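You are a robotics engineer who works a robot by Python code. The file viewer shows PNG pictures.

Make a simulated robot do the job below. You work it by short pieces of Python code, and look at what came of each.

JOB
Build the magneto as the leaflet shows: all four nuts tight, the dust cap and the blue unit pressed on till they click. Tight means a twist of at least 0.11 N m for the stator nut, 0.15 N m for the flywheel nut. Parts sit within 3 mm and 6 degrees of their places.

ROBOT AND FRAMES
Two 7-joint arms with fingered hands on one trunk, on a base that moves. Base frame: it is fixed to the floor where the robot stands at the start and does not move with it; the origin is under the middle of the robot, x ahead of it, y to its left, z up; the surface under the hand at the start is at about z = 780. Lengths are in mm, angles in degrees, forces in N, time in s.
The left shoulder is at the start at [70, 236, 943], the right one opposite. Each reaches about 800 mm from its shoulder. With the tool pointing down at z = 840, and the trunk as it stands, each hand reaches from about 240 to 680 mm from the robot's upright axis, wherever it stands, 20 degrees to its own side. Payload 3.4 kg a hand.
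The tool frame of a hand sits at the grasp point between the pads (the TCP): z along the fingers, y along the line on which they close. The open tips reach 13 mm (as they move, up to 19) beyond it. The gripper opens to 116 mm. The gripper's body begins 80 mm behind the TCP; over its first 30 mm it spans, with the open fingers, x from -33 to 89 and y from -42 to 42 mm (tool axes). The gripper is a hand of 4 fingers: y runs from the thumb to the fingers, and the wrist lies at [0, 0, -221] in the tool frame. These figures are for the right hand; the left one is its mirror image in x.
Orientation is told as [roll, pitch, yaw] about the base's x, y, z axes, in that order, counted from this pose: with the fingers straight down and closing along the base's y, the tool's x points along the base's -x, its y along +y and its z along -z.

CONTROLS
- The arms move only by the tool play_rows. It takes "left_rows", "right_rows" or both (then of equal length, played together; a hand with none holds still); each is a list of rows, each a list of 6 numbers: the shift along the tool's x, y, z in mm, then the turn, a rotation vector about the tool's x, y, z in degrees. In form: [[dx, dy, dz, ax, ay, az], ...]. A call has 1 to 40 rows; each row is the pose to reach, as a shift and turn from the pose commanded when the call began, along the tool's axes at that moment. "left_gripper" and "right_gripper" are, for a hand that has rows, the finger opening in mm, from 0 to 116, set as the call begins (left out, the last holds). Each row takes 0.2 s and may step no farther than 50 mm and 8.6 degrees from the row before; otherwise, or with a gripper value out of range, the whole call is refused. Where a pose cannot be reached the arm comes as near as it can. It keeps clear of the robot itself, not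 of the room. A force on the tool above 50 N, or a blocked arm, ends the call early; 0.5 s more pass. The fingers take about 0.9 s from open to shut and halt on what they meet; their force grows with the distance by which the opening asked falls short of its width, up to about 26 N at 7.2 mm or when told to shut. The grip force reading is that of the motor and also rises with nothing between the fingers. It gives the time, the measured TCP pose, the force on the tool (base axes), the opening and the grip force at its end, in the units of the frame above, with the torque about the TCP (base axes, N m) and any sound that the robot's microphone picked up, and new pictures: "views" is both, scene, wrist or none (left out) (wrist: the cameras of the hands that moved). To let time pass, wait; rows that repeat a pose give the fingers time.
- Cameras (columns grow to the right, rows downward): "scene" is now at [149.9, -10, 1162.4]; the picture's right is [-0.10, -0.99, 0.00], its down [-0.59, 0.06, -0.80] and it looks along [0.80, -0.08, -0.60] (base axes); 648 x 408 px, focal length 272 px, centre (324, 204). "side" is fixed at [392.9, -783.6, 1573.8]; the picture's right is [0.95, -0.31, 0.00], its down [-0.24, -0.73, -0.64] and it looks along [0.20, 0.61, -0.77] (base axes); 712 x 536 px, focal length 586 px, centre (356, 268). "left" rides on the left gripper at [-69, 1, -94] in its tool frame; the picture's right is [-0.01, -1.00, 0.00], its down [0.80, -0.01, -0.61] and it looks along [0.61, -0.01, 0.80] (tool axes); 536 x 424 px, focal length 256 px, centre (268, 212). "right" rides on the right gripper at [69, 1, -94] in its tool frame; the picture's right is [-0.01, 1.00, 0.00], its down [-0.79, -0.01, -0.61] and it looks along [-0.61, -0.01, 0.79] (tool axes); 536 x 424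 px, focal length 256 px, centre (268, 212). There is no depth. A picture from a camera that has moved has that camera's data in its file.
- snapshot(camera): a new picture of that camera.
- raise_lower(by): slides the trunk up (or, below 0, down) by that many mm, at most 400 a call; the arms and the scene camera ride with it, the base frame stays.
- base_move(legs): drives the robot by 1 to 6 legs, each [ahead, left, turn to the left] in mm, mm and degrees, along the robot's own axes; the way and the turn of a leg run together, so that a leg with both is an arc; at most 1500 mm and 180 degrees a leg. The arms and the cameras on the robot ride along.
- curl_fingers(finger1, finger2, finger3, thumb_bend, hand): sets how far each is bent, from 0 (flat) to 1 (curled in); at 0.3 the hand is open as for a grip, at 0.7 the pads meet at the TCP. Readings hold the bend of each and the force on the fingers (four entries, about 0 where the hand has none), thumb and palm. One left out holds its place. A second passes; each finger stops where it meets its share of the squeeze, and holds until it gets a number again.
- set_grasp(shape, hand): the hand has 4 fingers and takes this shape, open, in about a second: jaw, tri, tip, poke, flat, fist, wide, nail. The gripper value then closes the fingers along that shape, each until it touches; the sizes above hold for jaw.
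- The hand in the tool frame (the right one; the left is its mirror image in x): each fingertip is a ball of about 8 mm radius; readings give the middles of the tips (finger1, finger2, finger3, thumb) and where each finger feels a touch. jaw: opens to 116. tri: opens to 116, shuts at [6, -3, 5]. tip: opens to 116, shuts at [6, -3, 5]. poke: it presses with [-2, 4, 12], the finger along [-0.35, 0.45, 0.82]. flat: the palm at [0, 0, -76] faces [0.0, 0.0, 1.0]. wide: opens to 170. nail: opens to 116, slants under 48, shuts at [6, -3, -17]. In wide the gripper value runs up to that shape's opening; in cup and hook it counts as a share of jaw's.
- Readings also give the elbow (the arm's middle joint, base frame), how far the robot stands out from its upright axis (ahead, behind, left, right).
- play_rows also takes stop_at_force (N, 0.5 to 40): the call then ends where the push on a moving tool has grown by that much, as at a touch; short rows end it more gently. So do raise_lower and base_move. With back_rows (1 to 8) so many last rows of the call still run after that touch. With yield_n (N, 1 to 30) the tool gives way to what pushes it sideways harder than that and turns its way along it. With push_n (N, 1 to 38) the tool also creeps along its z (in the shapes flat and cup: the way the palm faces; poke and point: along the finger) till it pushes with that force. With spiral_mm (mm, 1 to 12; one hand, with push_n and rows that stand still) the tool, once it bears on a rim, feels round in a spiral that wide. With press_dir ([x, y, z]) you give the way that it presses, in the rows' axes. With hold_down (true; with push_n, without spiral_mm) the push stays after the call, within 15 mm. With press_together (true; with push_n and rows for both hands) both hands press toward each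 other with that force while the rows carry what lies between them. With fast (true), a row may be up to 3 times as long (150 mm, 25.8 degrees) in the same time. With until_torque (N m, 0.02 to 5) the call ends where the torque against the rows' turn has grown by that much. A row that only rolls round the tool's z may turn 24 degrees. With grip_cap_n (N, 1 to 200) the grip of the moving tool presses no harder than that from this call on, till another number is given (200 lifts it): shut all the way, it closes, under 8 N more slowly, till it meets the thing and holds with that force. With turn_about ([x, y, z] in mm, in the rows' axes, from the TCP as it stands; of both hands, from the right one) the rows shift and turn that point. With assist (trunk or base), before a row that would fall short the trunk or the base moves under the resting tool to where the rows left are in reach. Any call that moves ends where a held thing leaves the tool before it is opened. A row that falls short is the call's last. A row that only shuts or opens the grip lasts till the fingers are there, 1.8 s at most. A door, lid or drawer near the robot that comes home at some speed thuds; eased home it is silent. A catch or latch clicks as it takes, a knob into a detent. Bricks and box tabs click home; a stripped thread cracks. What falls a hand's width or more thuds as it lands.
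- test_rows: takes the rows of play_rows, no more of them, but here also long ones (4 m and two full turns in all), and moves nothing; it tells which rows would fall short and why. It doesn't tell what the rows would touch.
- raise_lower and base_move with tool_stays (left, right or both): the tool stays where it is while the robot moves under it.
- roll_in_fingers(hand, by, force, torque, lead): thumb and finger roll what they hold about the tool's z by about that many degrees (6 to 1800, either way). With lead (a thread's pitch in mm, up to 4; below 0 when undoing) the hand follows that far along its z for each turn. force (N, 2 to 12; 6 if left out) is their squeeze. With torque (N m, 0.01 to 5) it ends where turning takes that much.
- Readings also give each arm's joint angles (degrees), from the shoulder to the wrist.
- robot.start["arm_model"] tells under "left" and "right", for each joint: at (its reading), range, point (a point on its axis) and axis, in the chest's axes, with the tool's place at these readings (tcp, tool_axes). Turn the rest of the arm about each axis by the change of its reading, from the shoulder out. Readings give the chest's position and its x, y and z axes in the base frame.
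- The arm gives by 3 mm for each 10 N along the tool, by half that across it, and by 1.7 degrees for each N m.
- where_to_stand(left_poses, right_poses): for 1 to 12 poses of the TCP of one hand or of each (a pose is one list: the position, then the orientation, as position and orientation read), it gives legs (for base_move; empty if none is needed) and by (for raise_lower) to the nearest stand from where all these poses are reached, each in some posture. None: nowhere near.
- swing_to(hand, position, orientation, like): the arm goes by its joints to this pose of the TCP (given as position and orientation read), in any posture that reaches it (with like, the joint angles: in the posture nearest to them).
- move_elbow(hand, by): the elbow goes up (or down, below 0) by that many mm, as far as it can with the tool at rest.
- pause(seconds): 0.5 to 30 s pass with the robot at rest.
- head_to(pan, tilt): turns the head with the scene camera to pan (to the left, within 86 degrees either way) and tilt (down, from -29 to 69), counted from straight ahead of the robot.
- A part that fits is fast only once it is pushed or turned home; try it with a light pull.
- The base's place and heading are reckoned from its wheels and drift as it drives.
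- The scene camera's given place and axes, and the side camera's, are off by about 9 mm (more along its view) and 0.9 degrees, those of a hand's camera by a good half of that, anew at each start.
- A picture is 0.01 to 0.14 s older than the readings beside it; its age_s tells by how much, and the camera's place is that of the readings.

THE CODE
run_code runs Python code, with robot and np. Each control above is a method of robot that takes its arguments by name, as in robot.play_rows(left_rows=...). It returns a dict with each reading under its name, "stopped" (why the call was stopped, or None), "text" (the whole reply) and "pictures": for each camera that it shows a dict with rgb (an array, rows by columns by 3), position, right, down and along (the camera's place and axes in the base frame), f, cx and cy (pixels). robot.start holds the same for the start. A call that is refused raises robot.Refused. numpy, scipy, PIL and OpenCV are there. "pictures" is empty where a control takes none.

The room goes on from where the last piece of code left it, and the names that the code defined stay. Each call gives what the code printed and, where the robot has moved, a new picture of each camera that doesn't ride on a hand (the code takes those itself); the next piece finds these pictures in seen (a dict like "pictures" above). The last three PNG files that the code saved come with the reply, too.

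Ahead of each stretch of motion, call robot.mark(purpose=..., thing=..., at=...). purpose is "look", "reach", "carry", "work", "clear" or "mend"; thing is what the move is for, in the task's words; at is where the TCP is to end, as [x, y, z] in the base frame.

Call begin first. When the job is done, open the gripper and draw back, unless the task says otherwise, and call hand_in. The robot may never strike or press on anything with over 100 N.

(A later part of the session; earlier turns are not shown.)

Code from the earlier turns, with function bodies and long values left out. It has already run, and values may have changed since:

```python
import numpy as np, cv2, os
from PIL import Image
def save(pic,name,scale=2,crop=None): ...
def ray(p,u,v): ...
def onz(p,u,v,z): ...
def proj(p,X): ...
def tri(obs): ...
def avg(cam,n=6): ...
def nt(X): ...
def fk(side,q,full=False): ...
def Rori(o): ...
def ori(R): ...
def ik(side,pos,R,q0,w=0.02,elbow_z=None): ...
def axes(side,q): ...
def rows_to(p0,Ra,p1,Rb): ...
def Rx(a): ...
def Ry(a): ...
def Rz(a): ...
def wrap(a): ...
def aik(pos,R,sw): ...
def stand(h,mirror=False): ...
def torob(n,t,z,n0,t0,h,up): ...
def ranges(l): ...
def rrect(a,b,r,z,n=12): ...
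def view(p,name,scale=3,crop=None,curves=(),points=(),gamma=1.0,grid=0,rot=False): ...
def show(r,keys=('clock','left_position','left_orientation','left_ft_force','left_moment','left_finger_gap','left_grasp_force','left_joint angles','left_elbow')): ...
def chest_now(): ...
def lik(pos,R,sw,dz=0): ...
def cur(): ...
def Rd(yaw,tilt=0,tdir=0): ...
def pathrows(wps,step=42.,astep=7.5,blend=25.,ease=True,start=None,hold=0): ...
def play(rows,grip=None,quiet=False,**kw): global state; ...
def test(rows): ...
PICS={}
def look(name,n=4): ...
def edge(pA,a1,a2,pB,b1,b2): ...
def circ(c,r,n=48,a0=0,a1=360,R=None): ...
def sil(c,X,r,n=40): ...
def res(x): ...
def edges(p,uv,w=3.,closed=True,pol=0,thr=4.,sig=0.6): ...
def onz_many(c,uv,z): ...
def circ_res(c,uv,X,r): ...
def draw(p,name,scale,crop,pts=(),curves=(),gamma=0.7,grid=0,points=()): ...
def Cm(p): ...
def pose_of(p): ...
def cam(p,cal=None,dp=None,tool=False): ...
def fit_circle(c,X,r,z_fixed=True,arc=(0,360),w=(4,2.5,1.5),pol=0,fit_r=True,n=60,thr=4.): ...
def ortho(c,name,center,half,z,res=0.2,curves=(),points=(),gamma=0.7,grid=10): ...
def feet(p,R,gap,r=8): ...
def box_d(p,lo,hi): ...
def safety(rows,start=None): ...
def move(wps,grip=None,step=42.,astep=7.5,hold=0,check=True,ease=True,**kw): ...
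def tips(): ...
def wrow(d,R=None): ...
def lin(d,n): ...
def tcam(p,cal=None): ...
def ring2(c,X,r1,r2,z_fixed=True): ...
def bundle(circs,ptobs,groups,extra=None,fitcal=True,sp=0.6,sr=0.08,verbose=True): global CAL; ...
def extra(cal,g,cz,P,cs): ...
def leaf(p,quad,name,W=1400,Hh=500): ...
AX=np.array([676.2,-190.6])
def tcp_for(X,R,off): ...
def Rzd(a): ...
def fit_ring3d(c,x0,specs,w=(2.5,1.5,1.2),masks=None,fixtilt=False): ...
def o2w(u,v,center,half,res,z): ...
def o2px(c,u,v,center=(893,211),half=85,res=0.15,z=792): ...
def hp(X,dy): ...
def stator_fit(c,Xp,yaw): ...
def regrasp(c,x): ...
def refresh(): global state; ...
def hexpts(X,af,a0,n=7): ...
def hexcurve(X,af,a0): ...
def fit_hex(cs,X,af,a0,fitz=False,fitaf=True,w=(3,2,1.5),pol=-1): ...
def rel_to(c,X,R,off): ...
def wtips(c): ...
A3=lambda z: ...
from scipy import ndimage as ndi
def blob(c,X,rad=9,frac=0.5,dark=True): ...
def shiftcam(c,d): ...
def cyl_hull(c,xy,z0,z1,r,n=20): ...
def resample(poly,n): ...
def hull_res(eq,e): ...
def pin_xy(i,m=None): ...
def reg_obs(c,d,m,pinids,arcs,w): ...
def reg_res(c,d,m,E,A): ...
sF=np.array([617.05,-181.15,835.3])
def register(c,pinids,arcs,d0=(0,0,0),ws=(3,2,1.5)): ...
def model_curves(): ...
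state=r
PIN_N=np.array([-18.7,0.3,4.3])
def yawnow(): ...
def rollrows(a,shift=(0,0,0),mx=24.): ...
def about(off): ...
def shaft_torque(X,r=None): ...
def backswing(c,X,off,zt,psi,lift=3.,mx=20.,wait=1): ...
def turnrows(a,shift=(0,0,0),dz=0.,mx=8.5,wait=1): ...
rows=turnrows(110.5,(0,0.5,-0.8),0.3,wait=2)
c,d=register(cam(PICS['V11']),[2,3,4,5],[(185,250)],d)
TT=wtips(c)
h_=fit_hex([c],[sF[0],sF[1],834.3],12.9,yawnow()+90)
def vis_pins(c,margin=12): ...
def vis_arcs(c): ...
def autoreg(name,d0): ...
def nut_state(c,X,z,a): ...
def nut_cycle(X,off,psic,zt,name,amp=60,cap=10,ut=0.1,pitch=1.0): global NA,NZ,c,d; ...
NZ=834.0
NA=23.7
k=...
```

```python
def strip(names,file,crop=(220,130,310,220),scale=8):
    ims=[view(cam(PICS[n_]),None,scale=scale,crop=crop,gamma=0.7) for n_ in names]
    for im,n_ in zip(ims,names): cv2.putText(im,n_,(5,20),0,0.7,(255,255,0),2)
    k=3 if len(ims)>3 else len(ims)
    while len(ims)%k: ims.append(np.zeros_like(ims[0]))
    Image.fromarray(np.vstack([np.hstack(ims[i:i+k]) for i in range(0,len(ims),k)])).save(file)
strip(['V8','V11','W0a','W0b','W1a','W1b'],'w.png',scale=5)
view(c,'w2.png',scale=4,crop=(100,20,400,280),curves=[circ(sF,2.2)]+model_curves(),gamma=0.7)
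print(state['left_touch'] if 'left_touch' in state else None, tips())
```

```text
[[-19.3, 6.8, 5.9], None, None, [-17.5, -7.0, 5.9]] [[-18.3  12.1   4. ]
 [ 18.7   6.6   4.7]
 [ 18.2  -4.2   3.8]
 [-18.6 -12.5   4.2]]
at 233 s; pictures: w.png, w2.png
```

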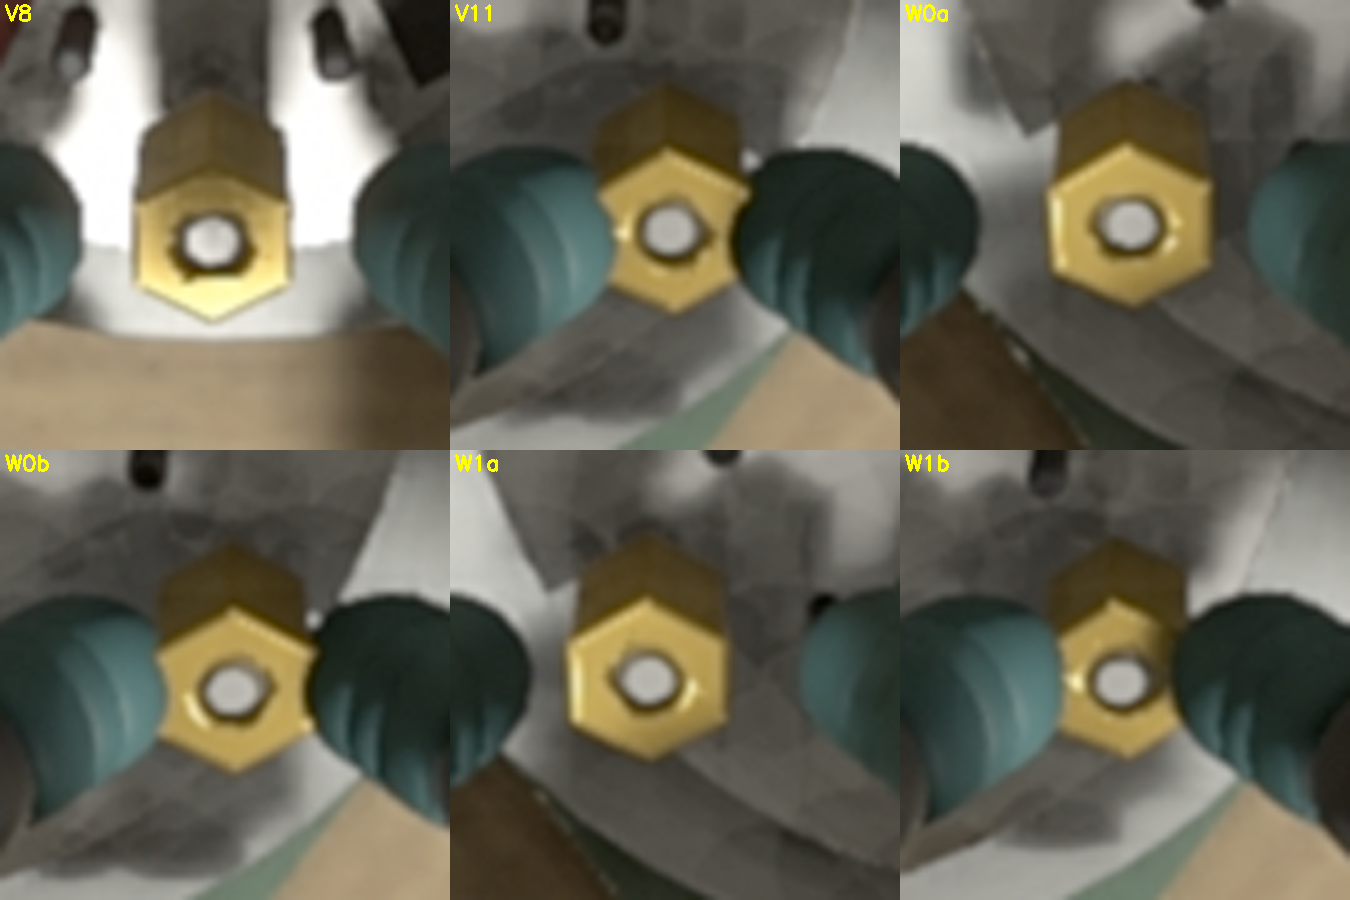

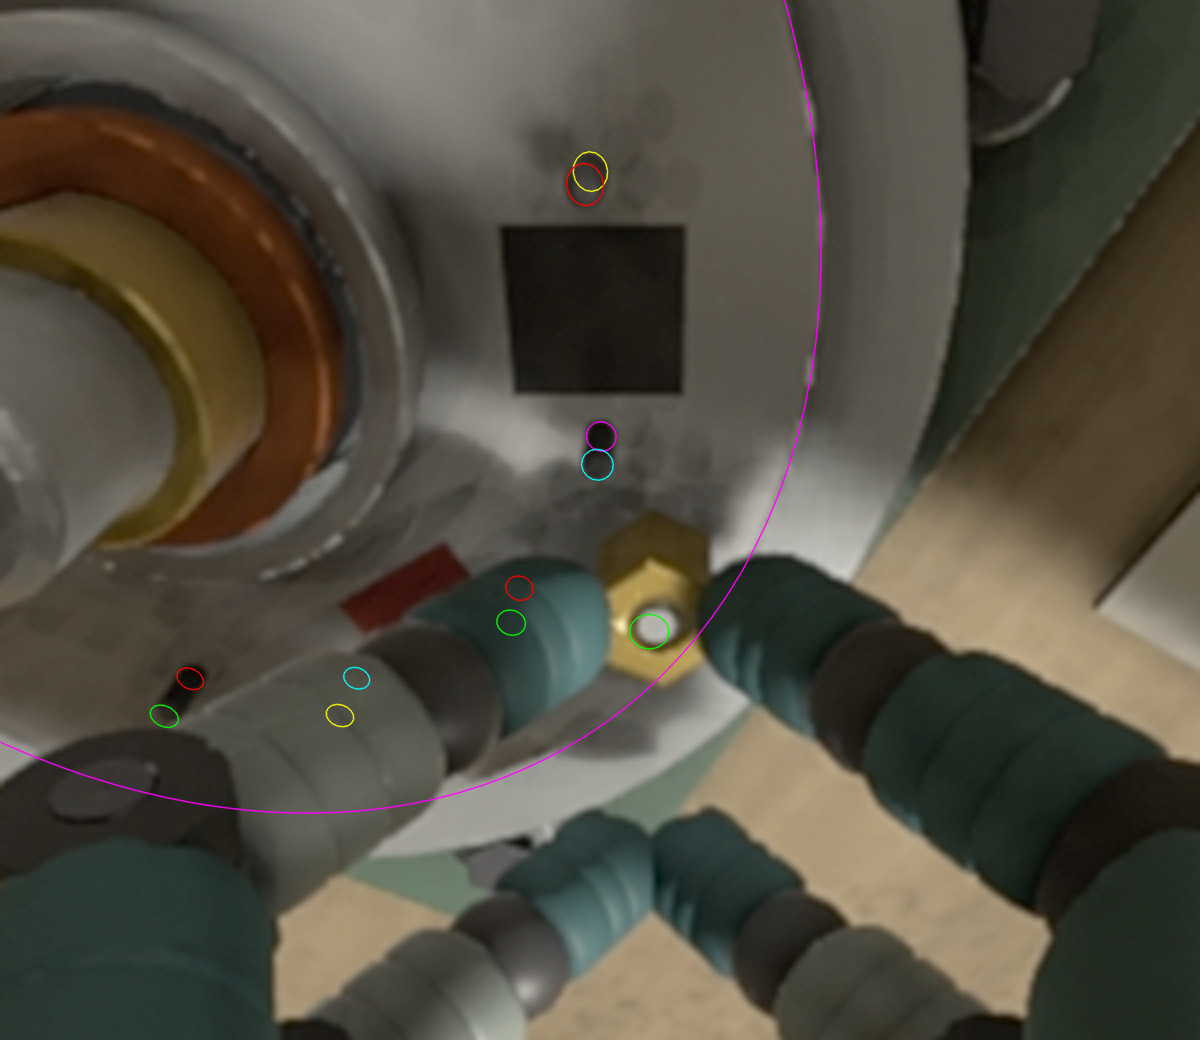

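```python
def protr(name,X,a,z=834.3,ret=False):
    c=cam(PICS[name])
    # find the stud's top: the least saturated bright spot near the expected place
    u,v=proj(c,X);im=c['rgb'].astype(float);u0,v0=int(u),int(v);w=im[v0-12:v0+13,u0-12:u0+13]
    yel=np.clip(w[...,0]-w[...,2],0,None);sc=ndi.gaussian_filter(w[...,2],2.0)-0.3*ndi.gaussian_filter(yel,1.5)+1.2*ndi.gaussian_filter(yel,7,mode='nearest')
    sc-=0.6*np.hypot(*np.meshgrid(np.arange(-12,13),np.arange(-12,13)))
    j,i=np.unravel_index(np.argmax(sc),sc.shape);S=onz(c,u0-12+i+.5,v0-12+j+.5,X[2])
    S,rs,e,res=fit_circle(c,S,2.1,w=(2.5,1.5,1.2),pol=-1,n=32)
    x,res2,n=fit_hex([c],[S[0],S[1],z],13.2,a,w=(3,2,1.5),pol=0)
    o=c['position'];vv=x[:3]-o;t=((S[:2]-o[:2])@vv[:2])/(vv[:2]@vv[:2]);Q=o+vv*t
    if ret: return X[2]-Q[2],x[4]%60,S
    print(name,'stud r %.2f'%rs,'protrusion %.2f'%(X[2]-Q[2]),'side %.2f'%np.hypot(*(Q[:2]-S[:2])),'af %.2f a %.1f res %.2f'%(x[3],x[4]%60,res2),(S-X).round(1))
for n_,a in (('V8',20),('V9',11),('V10',11),('V11',23),('W0a',22),('W0b',22),('W1a',22),('W1b',22)): protr(n_,sF,a)
```

```text
V8 stud r 2.18 protrusion -0.68 side 0.05 af 13.11 a 20.4 res 0.03 [-0.9  0.9  0. ]
V9 stud r 2.25 protrusion -0.71 side 0.09 af 13.66 a 10.0 res 0.06 [-0.5  0.1  0. ]
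V10 stud r 2.27 protrusion 1.94 side 0.52 af 14.03 a 4.8 res 0.07 [2.6 4.5 0. ]
V11 stud r 2.11 protrusion -0.43 side 0.23 af 14.14 a 23.7 res 0.05 [0.3 0.8 0. ]
W0a stud r 2.14 protrusion -0.61 side 0.17 af 14.32 a 22.3 res 0.04 [-1.7 -0.4  0. ]
W0b stud r 2.13 protrusion -0.31 side 0.27 af 14.17 a 21.6 res 0.05 [0.5 0.7 0. ]
W1a stud r 2.12 protrusion -0.47 side 0.19 af 14.20 a 21.4 res 0.05 [-1.2 -0.2  0. ]
W1b stud r 2.12 protrusion 0.11 side 0.23 af 14.04 a 25.4 res 0.05 [0.7 1.2 0. ]
at 233 s; pictures: none, as the robot has not moved
```

```python
for n_ in ('V10','V11','W0a','W0b','W1a','W1b'): print(n_,cam(PICS[n_])['tcp'].round(1))
DZ=-1.5
def stud_seen(name,X,a):
    pr,a_,S=protr(name,np.array(X)-[0,0,DZ],a,z=X[2]-DZ-1,ret=True);return pr,a_,S
def back2(S,off,ztcp,psi,c,lift=3.,mx=20.):
    pw=c['tcp']+c['R']@off;return backswing(c,S,off,pw[2]+ztcp-c['tcp'][2],psi,lift,mx)
def nut_cycle(X,off,psic,ztcp,name,amp=60,cap=12,ut=0.1,press=1.2,lift=3.):
    global NA,SS,LAST
    c=cam(PICS[LAST])
    e_=(psic+amp+90-NA)%60;psi=psic+amp-(e_ if e_<50 else 0)
    t0=state['clock']
    r=play(back2(SS,off,ztcp,psi,c,lift),grip=23,turn_about=about(off),fast=True,quiet=True)
    look(name+'a');c=cam(PICS[name+'a']);pr,a_,S=stud_seen(name+'a',X,NA);pw=c['tcp']+c['R']@off
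    print('back t %.1f yaw %.1f z %.1f pinch-stud'%(state['clock']-t0,yawnow(),c['tcp'][2]),(pw-S)[:2].round(1),'protr %.2f flats %.1f (exp %.1f)'%(pr,a_,NA%60),'F',state['left_ft_force'],state['left_finger forces'],r['stopped'])
    if np.hypot(*(pw-S)[:2])>4: print('stud not found well');LAST=name+'a';return None
    t0=state['clock'];SS=S
    s_=c['R'].T@np.r_[(S-pw)[:2],ztcp-c['tcp'][2]]*0.8
    y0=yawnow();a=(y0-(psic-amp)+180)%360-180
    rows=turnrows(a,s_,0)
    for k in range(1,len(rows)): rows[k][2]+=press*min(1,k/2)
    r=play(rows,grip=0,grip_cap_n=cap,turn_about=about(off),until_torque=ut,quiet=True)
    look(name+'b');LAST=name+'b';c=cam(PICS[LAST]);NA=(a_-((y0-yawnow()+180)%360-180))%60
    pr,a_,S=stud_seen(LAST,X,NA);pw=c['tcp']+c['R']@off
    print('turn t %.1f yaw %.1f z %.1f torque %.3f'%(state['clock']-t0,yawnow(),c['tcp'][2],shaft_torque(S)),(pw-S)[:2].round(1),'protr %.2f flats %.1f (exp %.1f)'%(pr,a_,NA),'F',state['left_ft_force'],state['left_finger forces'],r['stopped'])
    return r
LAST='W1b';SS=stud_seen('W1a',sF,22)[2];NA=24;print(SS)
for k in range(2,4):
    r=nut_cycle(sF,PIN_N,-9.7,840.0,'W%d'%k)
    if r is None or r['stopped']: break
strip(['W1a','W2a','W2b','W3a','W3b'],'w.png',scale=5)
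```

```text
V10 [ 602.  -193.1  839.1]
V11 [ 611.  -162.9  840.3]
W0a [ 603.  -195.2  841.8]
W0b [ 612.4 -163.3  839.8]
W1a [ 606.2 -196.2  842.2]
W1b [ 612.3 -164.5  844. ]
[ 616.39 -180.72  836.8 ]
back t 3.6 yaw 50.9 z 839.9 pinch-stud [-0.7 -0.1] protr -0.13 flats 24.3 (exp 24.0) F [0.9, 0.1, 4.3] [0.0, 0.0, 0.0, 0.1, 3.1, 0.0] None
turn t 9.9 yaw -69.5 z 837.5 torque 0.039 [0.6 0.7] protr 0.39 flats 21.0 (exp 23.9) F [3.3, 0.2, 5.5] [19.9, 0.1, 0.0, 0.1, 8.9, 0.1] None
back t 3.3 yaw 50.2 z 840.5 pinch-stud [-2.6 -0.4] protr 0.14 flats 20.3 (exp 23.9) F [0.3, -1.7, 2.3] [0.0, 0.1, 0.0, 0.0, 3.9, 0.0] None
turn t 3.8 yaw -35.7 z 837.5 torque -0.026 [-0.6 -1.5] protr 1.61 flats 40.1 (exp 54.4) F [2.5, 3.1, -0.5] [10.9, 0.1, 0.0, 0.0, 7.0, 0.0] stopped in row 13 (left hand): the torque grew by the amount asked; the commanded pose is now the measured one
at 254 s; pictures: scene, side, w.png
```

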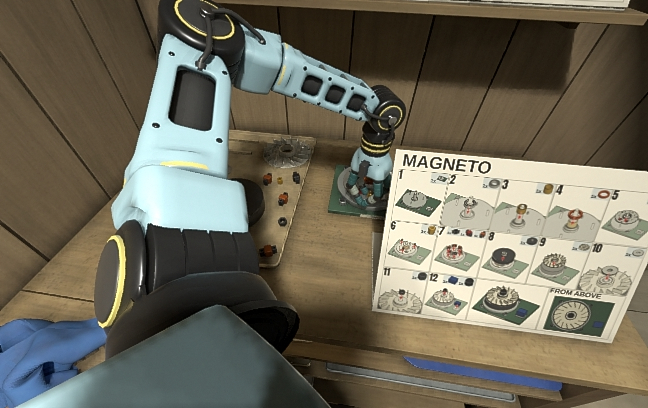

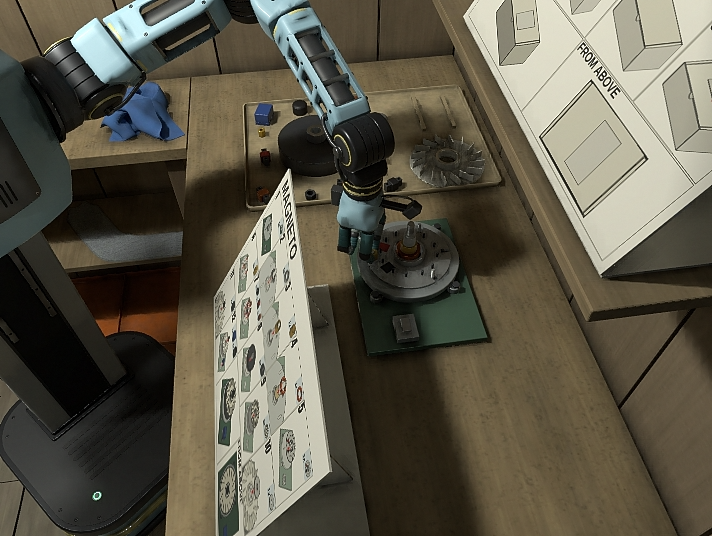

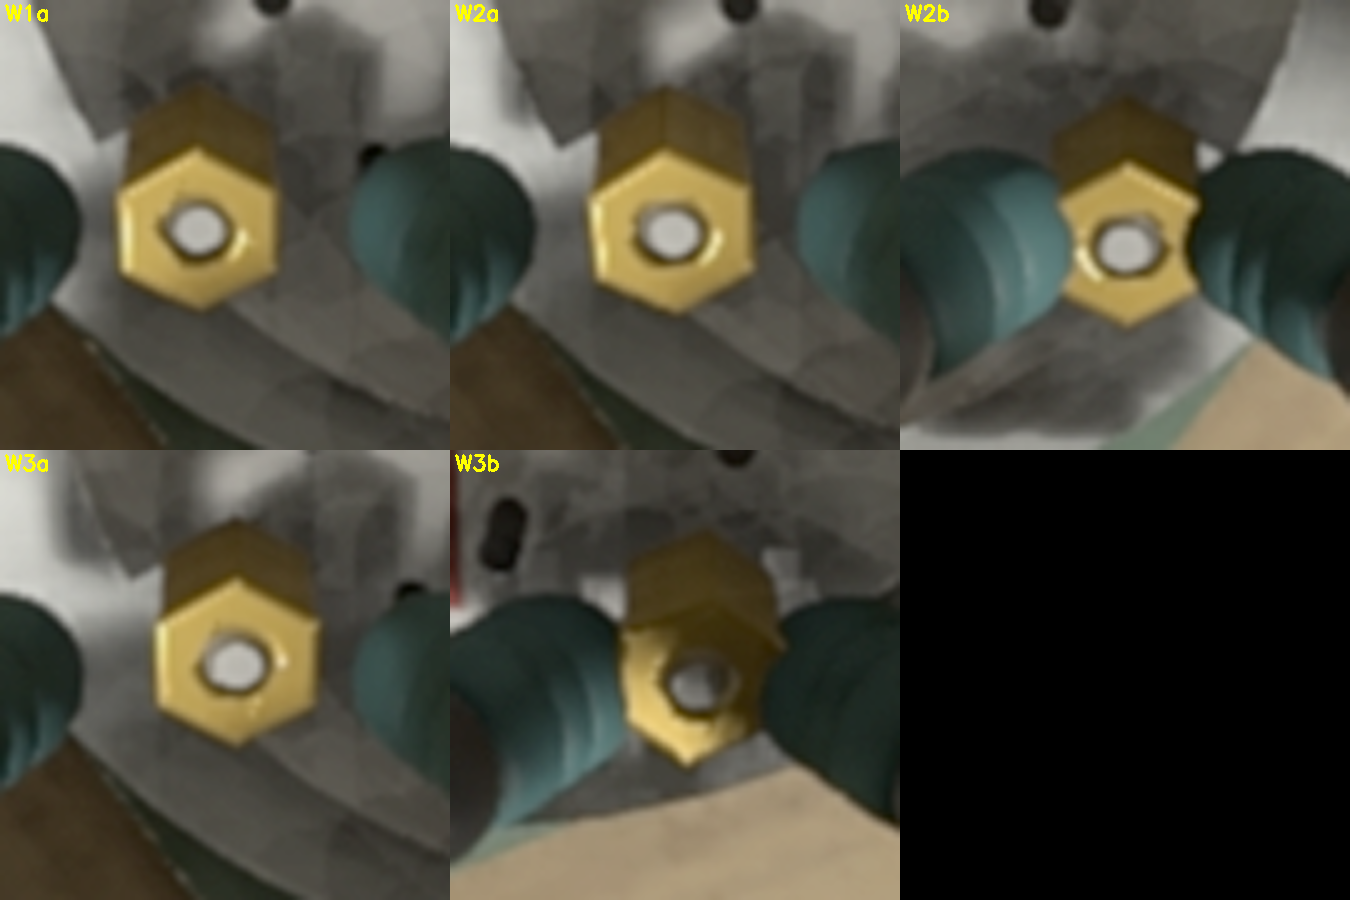

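```python
DZ=-2.8
SS=stud_seen('W3a',sF,20)[2];NA=43.
for k in range(4,8):
    r=nut_cycle(sF,PIN_N,-9.7,842.8,'W%d'%k,press=0.4,lift=2.)
    if r is None or r['stopped']: break
strip(['W%d%s'%(j,s_) for j in range(4,k+1) for s_ in 'ab' if 'W%d%s'%(j,s_) in PICS],'w.png',scale=4)
```

```text
back t 2.5 yaw 13.2 z 843.4 pinch-stud [-1.3 -0.2] protr 0.45 flats 46.2 (exp 43.0) F [0.5, -0.6, 0.1] [0.0, 0.1, 0.1, 0.1, 0.1, 0.0] None
turn t 2.7 yaw -70.0 z 844.4 torque -0.008 [-0.9 -7. ] protr 2.58 flats 8.0 (exp 23.0) F [0.9, 1.2, 8.1] [7.2, 0.0, 0.0, 0.0, 8.6, 0.0] None
back t 4.5 yaw 50.6 z 840.5 pinch-stud [0.5 0.3] protr 0.37 flats 19.3 (exp 23.0) F [0.8, -0.5, 0.4] [0.1, 0.0, 0.0, 0.0, 0.4, 0.0] None
turn t 3.8 yaw -70.1 z 844.6 torque 0.032 [ 2.7 -4.2] protr -1.11 flats 31.4 (exp 18.6) F [3.7, 2.1, 8.9] [15.6, 0.0, 0.1, 0.0, 7.3, 0.0] None
back t 3.7 yaw 49.2 z 839.6 pinch-stud [-0.3  1.6] protr 0.50 flats 20.3 (exp 18.6) F [-1.4, -0.3, 0.0] [0.0, 0.0, 0.0, 0.0, 0.1, 0.1] None
turn t 3.6 yaw -69.8 z 844.3 torque 0.022 [ 1.8 -6. ] protr -0.68 flats 25.1 (exp 21.3) F [4.4, -2.7, 4.0] [10.0, 0.1, 0.0, 0.0, 7.1, 0.0] None
back t 3.9 yaw 50.2 z 840.5 pinch-stud [-2.4  1.8] protr 0.65 flats 20.9 (exp 21.3) F [0.4, 0.0, 0.9] [0.0, 0.0, 0.0, 0.0, 0.8, 0.1] None
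turn t 3.3 yaw -34.2 z 844.9 torque 0.019 [ 5.3 -3.2] protr 3.03 flats 43.3 (exp 56.5) F [0.9, 3.2, 0.5] [10.3, 0.0, 0.0, 0.0, 5.0, 0.1] stopped in row 13 (left hand): the torque grew by the amount asked; the commanded pose is now the measured one
at 282 s; pictures: scene, side, w.png
```

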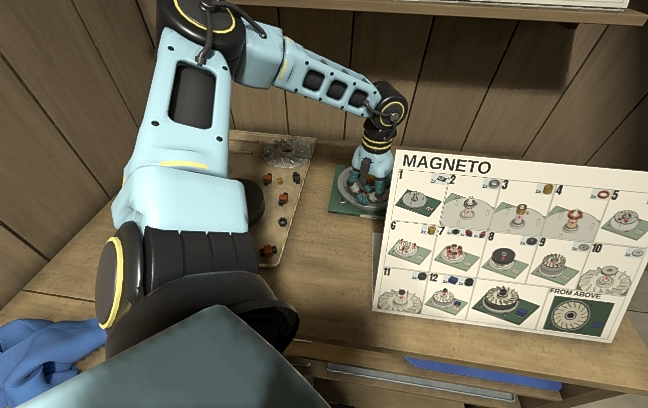

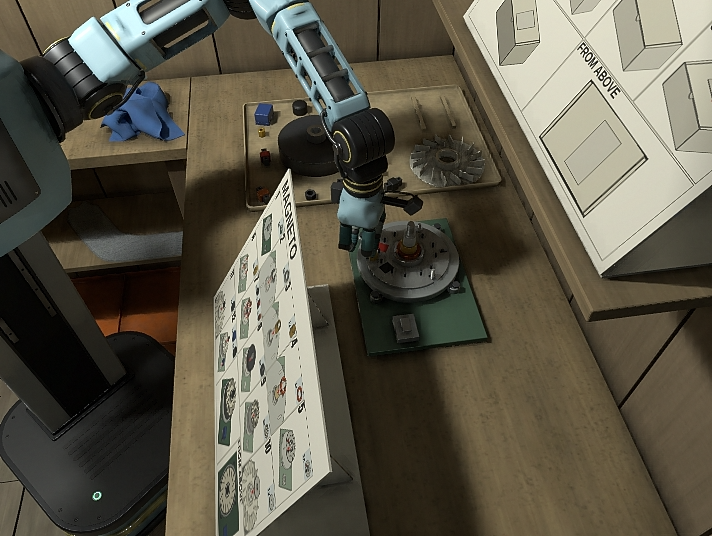

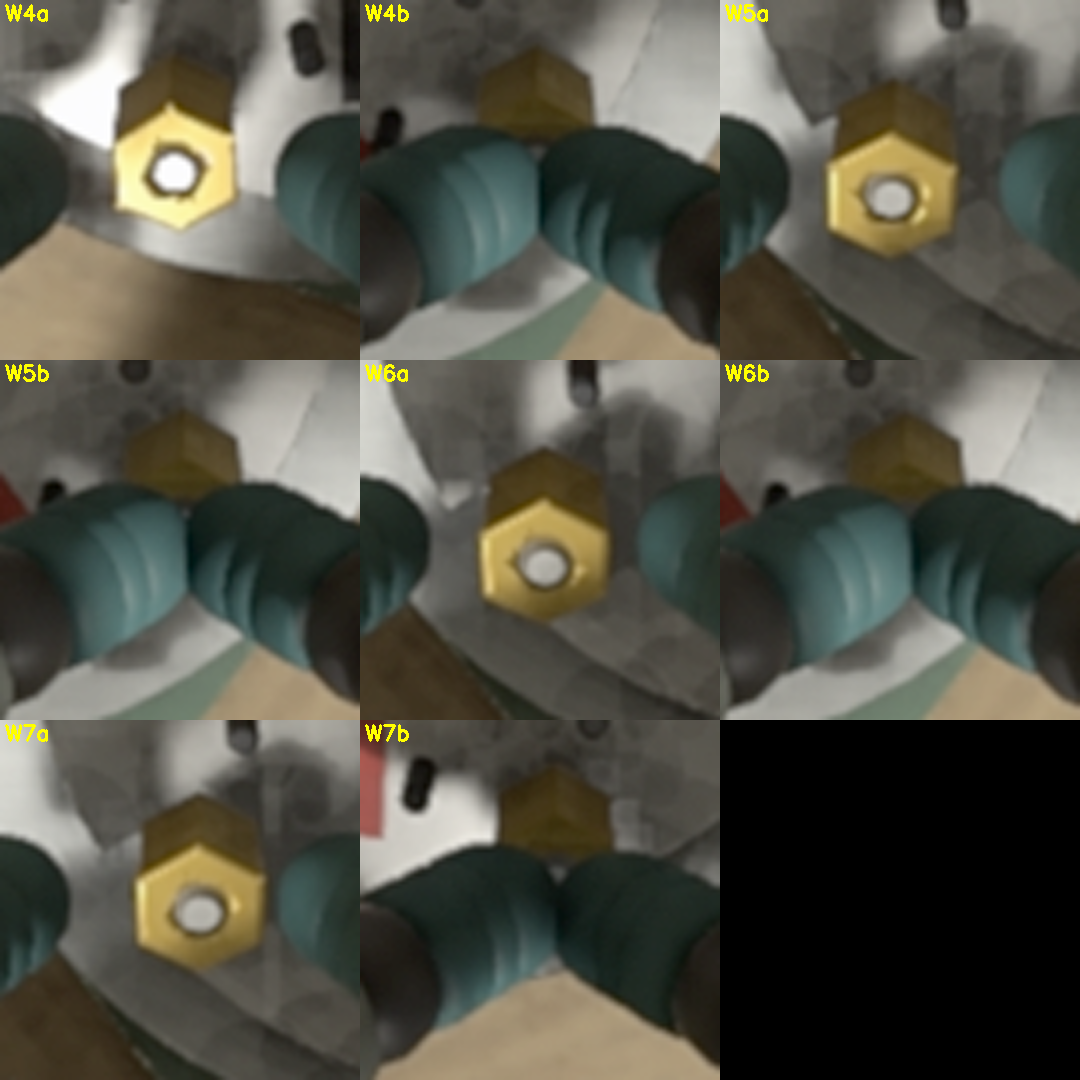

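```python
for n_ in ('V11','W0b','W1b','W2b','W3b','W4b','W5b','W6b','W7b','W7a'): print(n_,cam(PICS[n_])['tcp'].round(1),PICS[n_]['tips'][[0,3]].tolist())
print(state.get('left_touch'),state['left_finger_gap'],state['left_bend'])
strip(['W0a','W1a','W2a','W3a','W4a','W5a','W6a','W7a','V8'],'w.png',crop=(245,155,285,195),scale=10)
```

```text
V11 [ 611.  -162.9  840.3] [[-18.3, 12.5, 3.7], [-19.4, -13.2, 4.2]]
W0b [ 612.4 -163.3  839.8] [[-19.3, 11.7, 3.7], [-19.3, -14.7, 3.5]]
W1b [ 612.3 -164.5  844. ] [[-18.3, 12.1, 4.0], [-18.6, -12.5, 4.2]]
W2b [ 611.5 -163.4  837.5] [[-19.0, 10.7, 3.4], [-19.2, -13.7, 3.0]]
W3b [ 601.2 -166.9  837.5] [[-19.5, 10.3, 4.3], [-18.7, -14.8, 3.1]]
W4b [ 609.9 -163.6  844.4] [[-18.7, 6.3, 2.6], [-19.0, -6.9, 2.0]]
W5b [ 611.2 -163.8  844.6] [[-18.7, 5.4, 1.5], [-19.2, -8.2, 2.0]]
W6b [ 613.1 -164.2  844.3] [[-18.3, 5.2, 2.2], [-19.5, -9.6, 1.4]]
W7b [ 602.8 -168.4  844.9] [[-19.0, 4.7, 1.7], [-17.2, -8.9, 1.6]]
W7a [ 602.5 -192.7  840.5] [[-19.1, 18.6, 4.8], [-19.4, -19.8, 4.9]]
[[-17.3, 4.2, 10.1], None, None, [-19.7, -7.6, 8.6]] 8.5 [0.72, 0.71, 0.71, 0.66]
at 282 s; pictures: w.png
```

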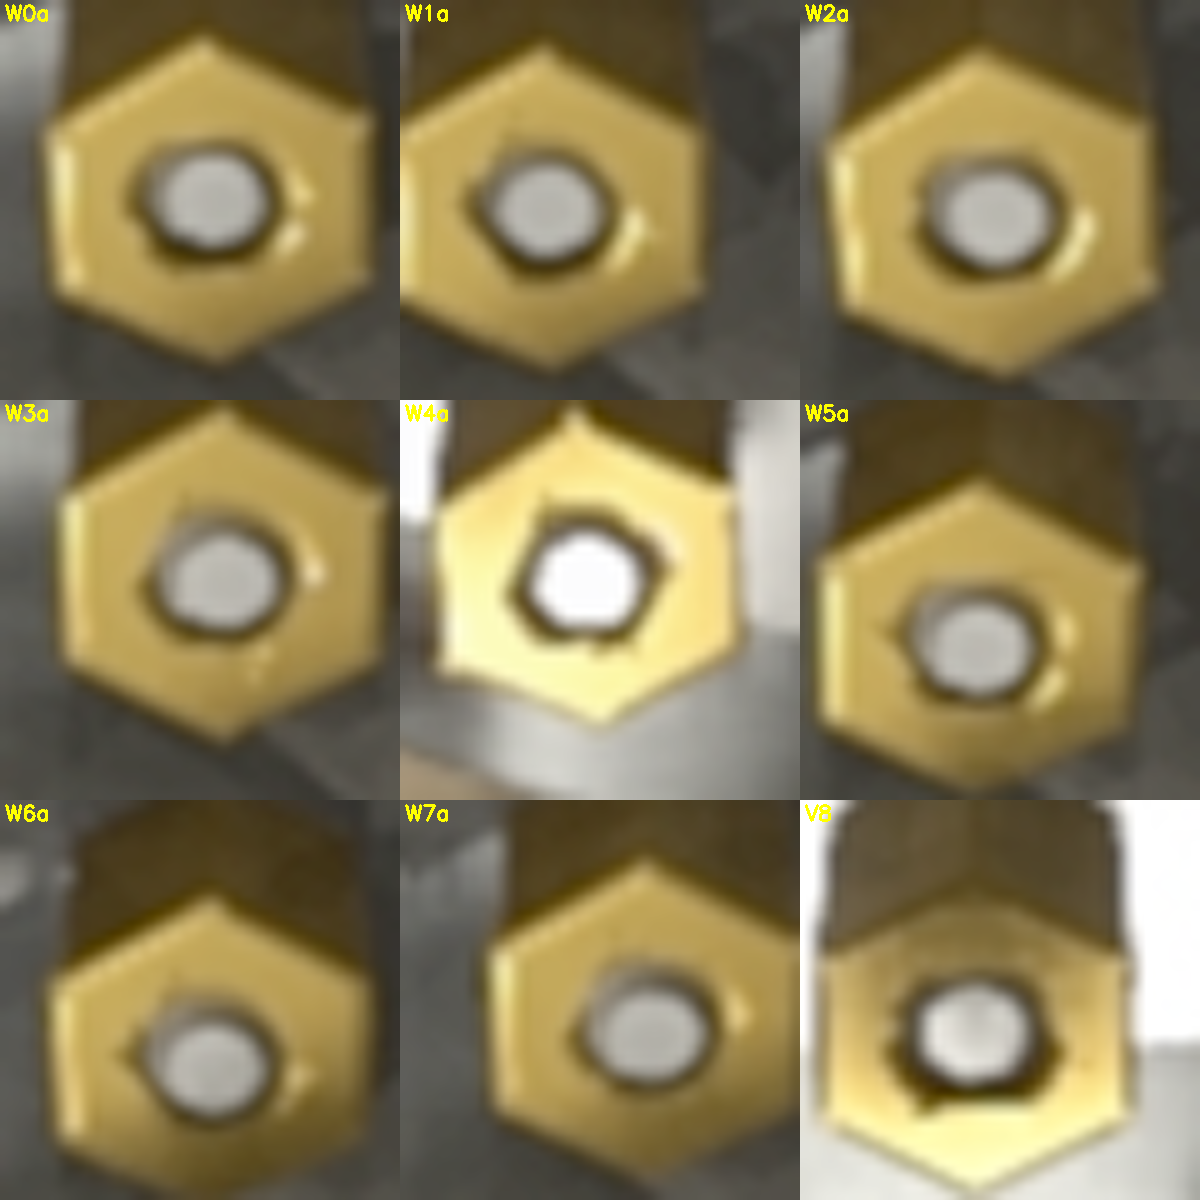

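```python
DZ=-1.5
def edge_cycle(X,off,psic,name,amp=60,g=7,push=6,ut=0.12,zhov=846.,lift=2.,verbose=True):
    global NA,SS,LAST
    c=cam(PICS[LAST]);t0=state['clock']
    r=play(back2(SS,off,zhov,psic+amp,c,lift,mx=24.,wait=0) if False else backswing(c,SS,off,(c['tcp']+c['R']@off)[2]+zhov-c['tcp'][2],psic+amp,lift,24.,1)[:-1],grip=20,turn_about=about(off),fast=True,quiet=True)
    look(name+'a');c=cam(PICS[name+'a']);pr,a_,S=stud_seen(name+'a',X,NA);pw=c['tcp']+c['R']@off
    print('back t %.1f yaw %.1f z %.1f pinch-stud'%(state['clock']-t0,yawnow(),c['tcp'][2]),(pw-S)[:2].round(1),'protr %.2f flats %.1f (exp %.1f)'%(pr,a_,NA%60),'F',state['left_ft_force'],r['stopped'])
    LAST=name+'a'
    if np.hypot(*(pw-S)[:2])>4.5: print('stud not found well');return None
    t0=state['clock'];SS=S
    s_=c['R'].T@np.r_[(S-pw)[:2]*0.85,zhov-1.5-c['tcp'][2]]
    y0=yawnow();a=(y0-(psic-amp)+180)%360-180
    r=play(turnrows(a,s_,0,wait=3),grip=g,grip_cap_n=200,turn_about=about(off),until_torque=ut,push_n=push,quiet=True)
    look(name+'b');LAST=name+'b';c=cam(PICS[LAST]);NA=(a_-((y0-yawnow()+180)%360-180))%60
    print('turn t %.1f yaw %.1f z %.1f torque %.3f'%(state['clock']-t0,yawnow(),c['tcp'][2],shaft_torque(S)),'F',state['left_ft_force'],state['left_finger forces'],tips()[[0,3]].tolist(),state.get('left_touch'),r['stopped'])
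    return r
SS=stud_seen('W7a',sF,20)[2];NA=56.5
for k in range(8,10):
    r=edge_cycle(sF,PIN_N,-9.7,'W%d'%k)
    if r is None or r['stopped']: break
strip(['W%d%s'%(j,s_) for j in range(8,k+1) for s_ in 'ab' if 'W%d%s'%(j,s_) in PICS],'w.png',scale=5)
```

```text
back t 2.5 yaw 50.5 z 848.0 pinch-stud [-1.7 -0.5] protr 0.78 flats 54.7 (exp 56.5) F [0.0, -0.3, -0.4] None
turn t 4.2 yaw -69.6 z 846.6 torque -0.003 F [0.5, -0.7, 7.3] [2.4, 0.0, 0.0, 0.1, 4.1, 0.0] [[-18.7, 9.3, 2.9], [-19.3, -7.9, 4.2]] [[-19.0, 7.9, 11.9], None, None, [-18.6, -6.8, 10.8]] None
back t 3.4 yaw 50.3 z 845.4 pinch-stud [-0.7  0.7] protr 0.90 flats 40.3 (exp 54.6) F [0.4, 0.3, -0.2] None
turn t 4.4 yaw -69.8 z 846.2 torque 0.030 F [-0.2, 0.7, 6.2] [6.9, 0.0, 0.1, 0.0, 1.0, 0.1] [[-18.5, 6.7, 2.9], [-18.6, -9.8, 4.9]] [[-19.7, 7.7, 11.3], None, None, [-18.1, -7.0, 11.3]] None
at 296 s; pictures: scene, side, w.png
```

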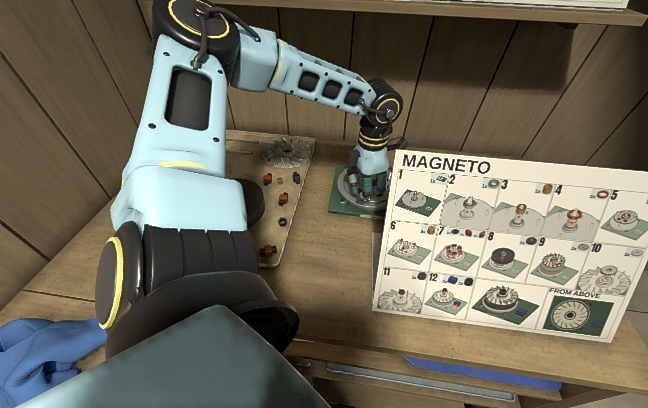

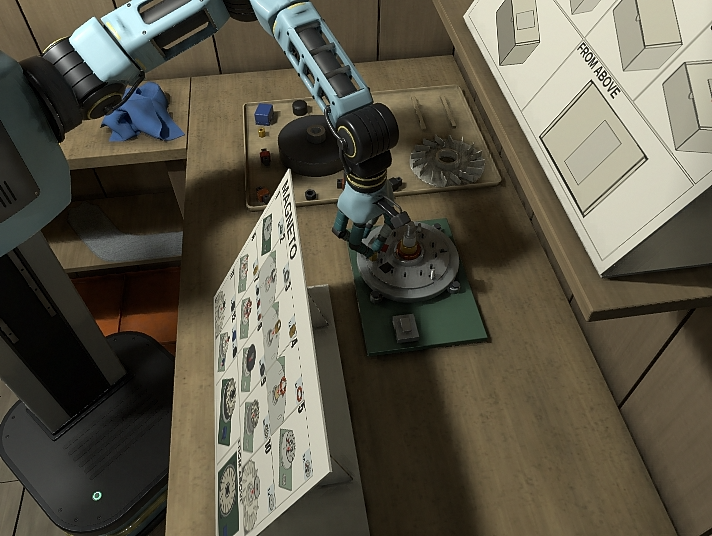

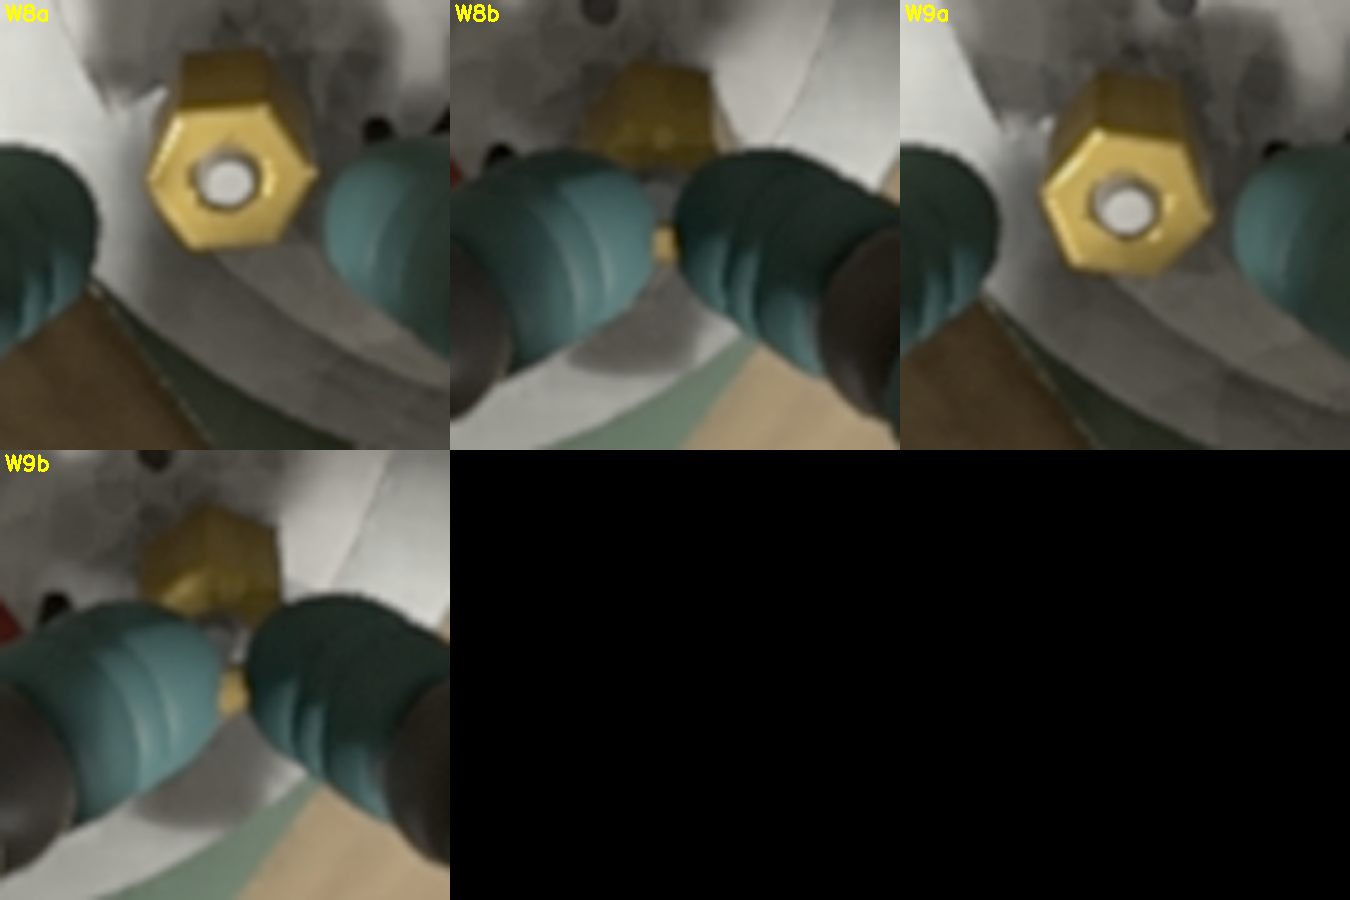

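```python
print(PICS['W9b']['tips'])
NA=20.
for k in range(10,13):
    r=edge_cycle(sF,PIN_N,-9.7,'W%d'%k,g=11,push=9,zhov=845.)
    if r is None or r['stopped']: break
strip(['W%d%s'%(j,s_) for j in range(10,k+1) for s_ in 'ab' if 'W%d%s'%(j,s_) in PICS],'w.png',scale=5)
```

```text
[[-18.5   6.7   2.9]
 [ 19.3  10.2   4.3]
 [ 19.6 -11.9   4.3]
 [-18.6  -9.8   4.9]]
back t 3.3 yaw 50.4 z 844.4 pinch-stud [-2.8  0.4] protr 0.97 flats 26.7 (exp 20.0) F [0.1, -0.6, -0.8] None
turn t 4.2 yaw -69.6 z 844.4 torque -0.007 F [-0.8, 1.7, 8.4] [7.9, 0.0, 0.0, 0.0, 0.8, 0.0] [[-18.2, 9.4, 2.0], [-17.7, -11.9, 4.0]] [[-19.8, 7.8, 8.7], None, None, [-18.2, -7.0, 8.9]] None
back t 3.5 yaw 50.2 z 842.8 pinch-stud [-0.5  2.6] protr 1.39 flats 36.4 (exp 26.7) F [-0.2, -0.6, 0.7] None
turn t 4.3 yaw -69.4 z 844.0 torque 0.003 F [0.2, 1.8, 7.4] [9.0, 0.0, 0.0, 0.1, 1.0, 0.0] [[-18.6, 8.0, 2.2], [-18.9, -12.0, 4.4]] [[-19.0, 7.8, 9.7], None, None, [-18.8, -8.2, 8.8]] None
back t 3.5 yaw 49.9 z 842.2 pinch-stud [0. 1.] protr 1.79 flats 45.9 (exp 36.8) F [-0.3, -0.7, 0.3] None
turn t 4.2 yaw -69.4 z 838.5 torque 0.051 F [0.0, -0.1, 5.4] [7.3, 0.0, 0.0, 0.0, 2.3, 0.0] [[-19.4, 12.6, 3.8], [-18.0, -14.2, 4.9]] [[-18.3, 11.6, 7.9], None, None, [-17.7, -8.0, 5.2]] None
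at 319 s; pictures: scene, side, w.png
```

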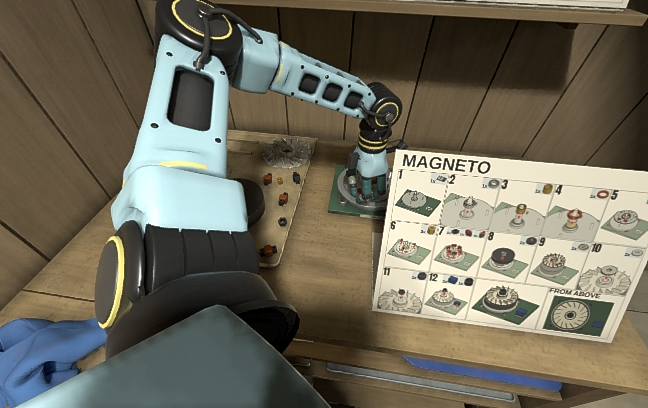

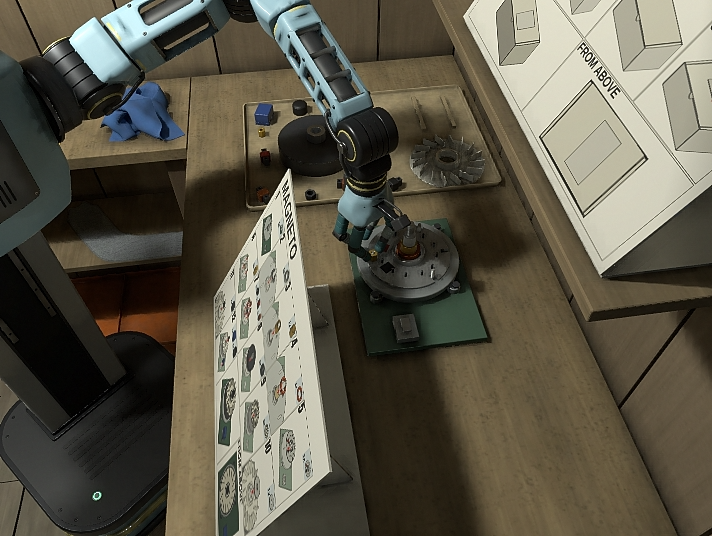

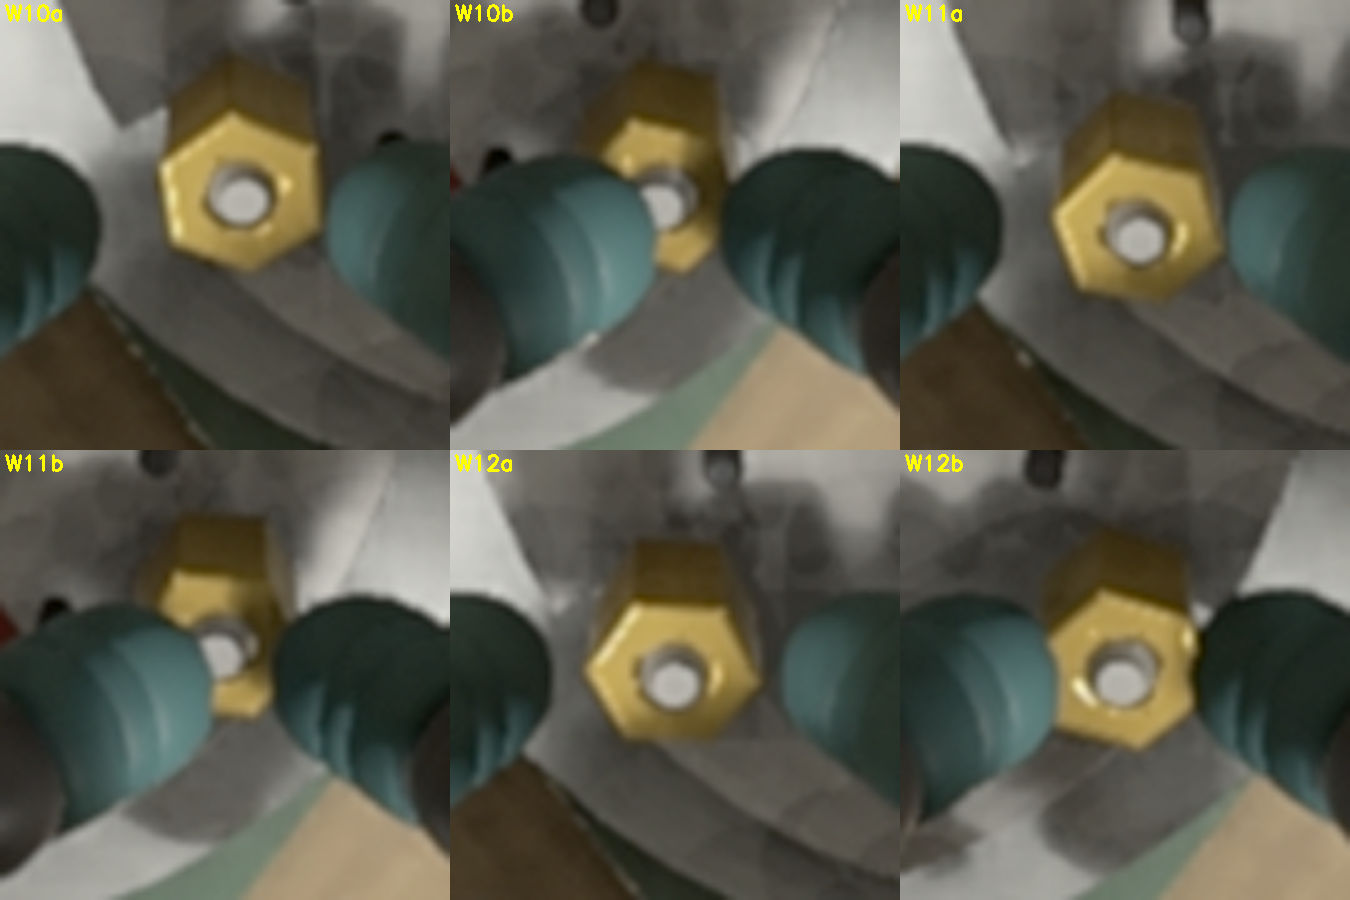

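```python
def edge_cycle(X,off,psic,name,amp=60,g=9.5,push=8,ut=0.12,zhov=844.,lift=2.,drift=(0,0),amp0=None):
    global NA,SS,LAST,PR
    c=cam(PICS[LAST]);t0=state['clock']
    r=play(backswing(c,SS,off,(c['tcp']+c['R']@off)[2]+zhov-c['tcp'][2],psic+(amp if amp0 is None else amp0),lift,24.,1)[:-1],grip=21,turn_about=about(off),fast=True,quiet=True)
    look(name+'a');c=cam(PICS[name+'a']);pr,a_,S=stud_seen(name+'a',X,NA);pw=c['tcp']+c['R']@off;PR=pr
    print('back t %.1f yaw %.1f z %.1f pinch-stud'%(state['clock']-t0,yawnow(),c['tcp'][2]),(pw-S)[:2].round(1),'protr %.2f flats %.1f (exp %.1f)'%(pr,a_,NA%60),'F',state['left_ft_force'],r['stopped'])
    LAST=name+'a'
    if np.hypot(*(pw-S)[:2])>4.5: print('stud not found well');return None
    t0=state['clock'];SS=S
    s_=c['R'].T@np.r_[(S-pw)[:2]*0.9,zhov-c['tcp'][2]]
    y0=yawnow();a=(y0-(psic-amp)+180)%360-180
    rows=turnrows(a,s_,0,wait=3);dv=c['R'].T@np.r_[drift,0.];n=len(rows)-3
    for k in range(3,len(rows)): rows[k][0]+=float(dv[0]*(k-2)/n);rows[k][1]+=float(dv[1]*(k-2)/n)
    r=play(rows,grip=g,grip_cap_n=200,turn_about=about(off),until_torque=ut,push_n=push,quiet=True)
    look(name+'b');LAST=name+'b';c=cam(PICS[LAST]);NA=(a_-((y0-yawnow()+180)%360-180))%60
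    print('turn t %.1f yaw %.1f z %.1f torque %.3f'%(state['clock']-t0,yawnow(),c['tcp'][2],shaft_torque(S)),'F',state['left_ft_force'],state['left_finger forces'],tips()[[0,3]].tolist(),state.get('left_touch'),r['stopped'])
    return r
NA=30.
for k in range(13,15):
    r=edge_cycle(sF,PIN_N,-9.7,'W%d'%k,zhov=843.5,drift=(-1.2,-0.4))
    if r is None or r['stopped']: break
strip(['W%d%s'%(j,s_) for j in range(13,k+1) for s_ in 'ab' if 'W%d%s'%(j,s_) in PICS],'w.png',scale=5)
```

```text
back t 3.1 yaw 50.1 z 843.4 pinch-stud [-1.7  0.4] protr 1.82 flats 32.0 (exp 30.0) F [-0.1, 0.5, -0.4] None
turn t 4.1 yaw -55.8 z 832.8 torque -0.017 F [-2.3, 7.3, 4.8] [15.3, 0.0, 0.0, 0.0, 3.1, 0.1] [[-19.2, 11.6, 4.1], [-18.2, -12.9, 3.3]] [[-20.4, 10.8, 6.5], None, None, [-21.7, -6.8, 4.2]] stopped in row 18 (left hand): the torque grew by the amount asked; the commanded pose is now the measured one
at 326 s; pictures: scene, side, w.png
```

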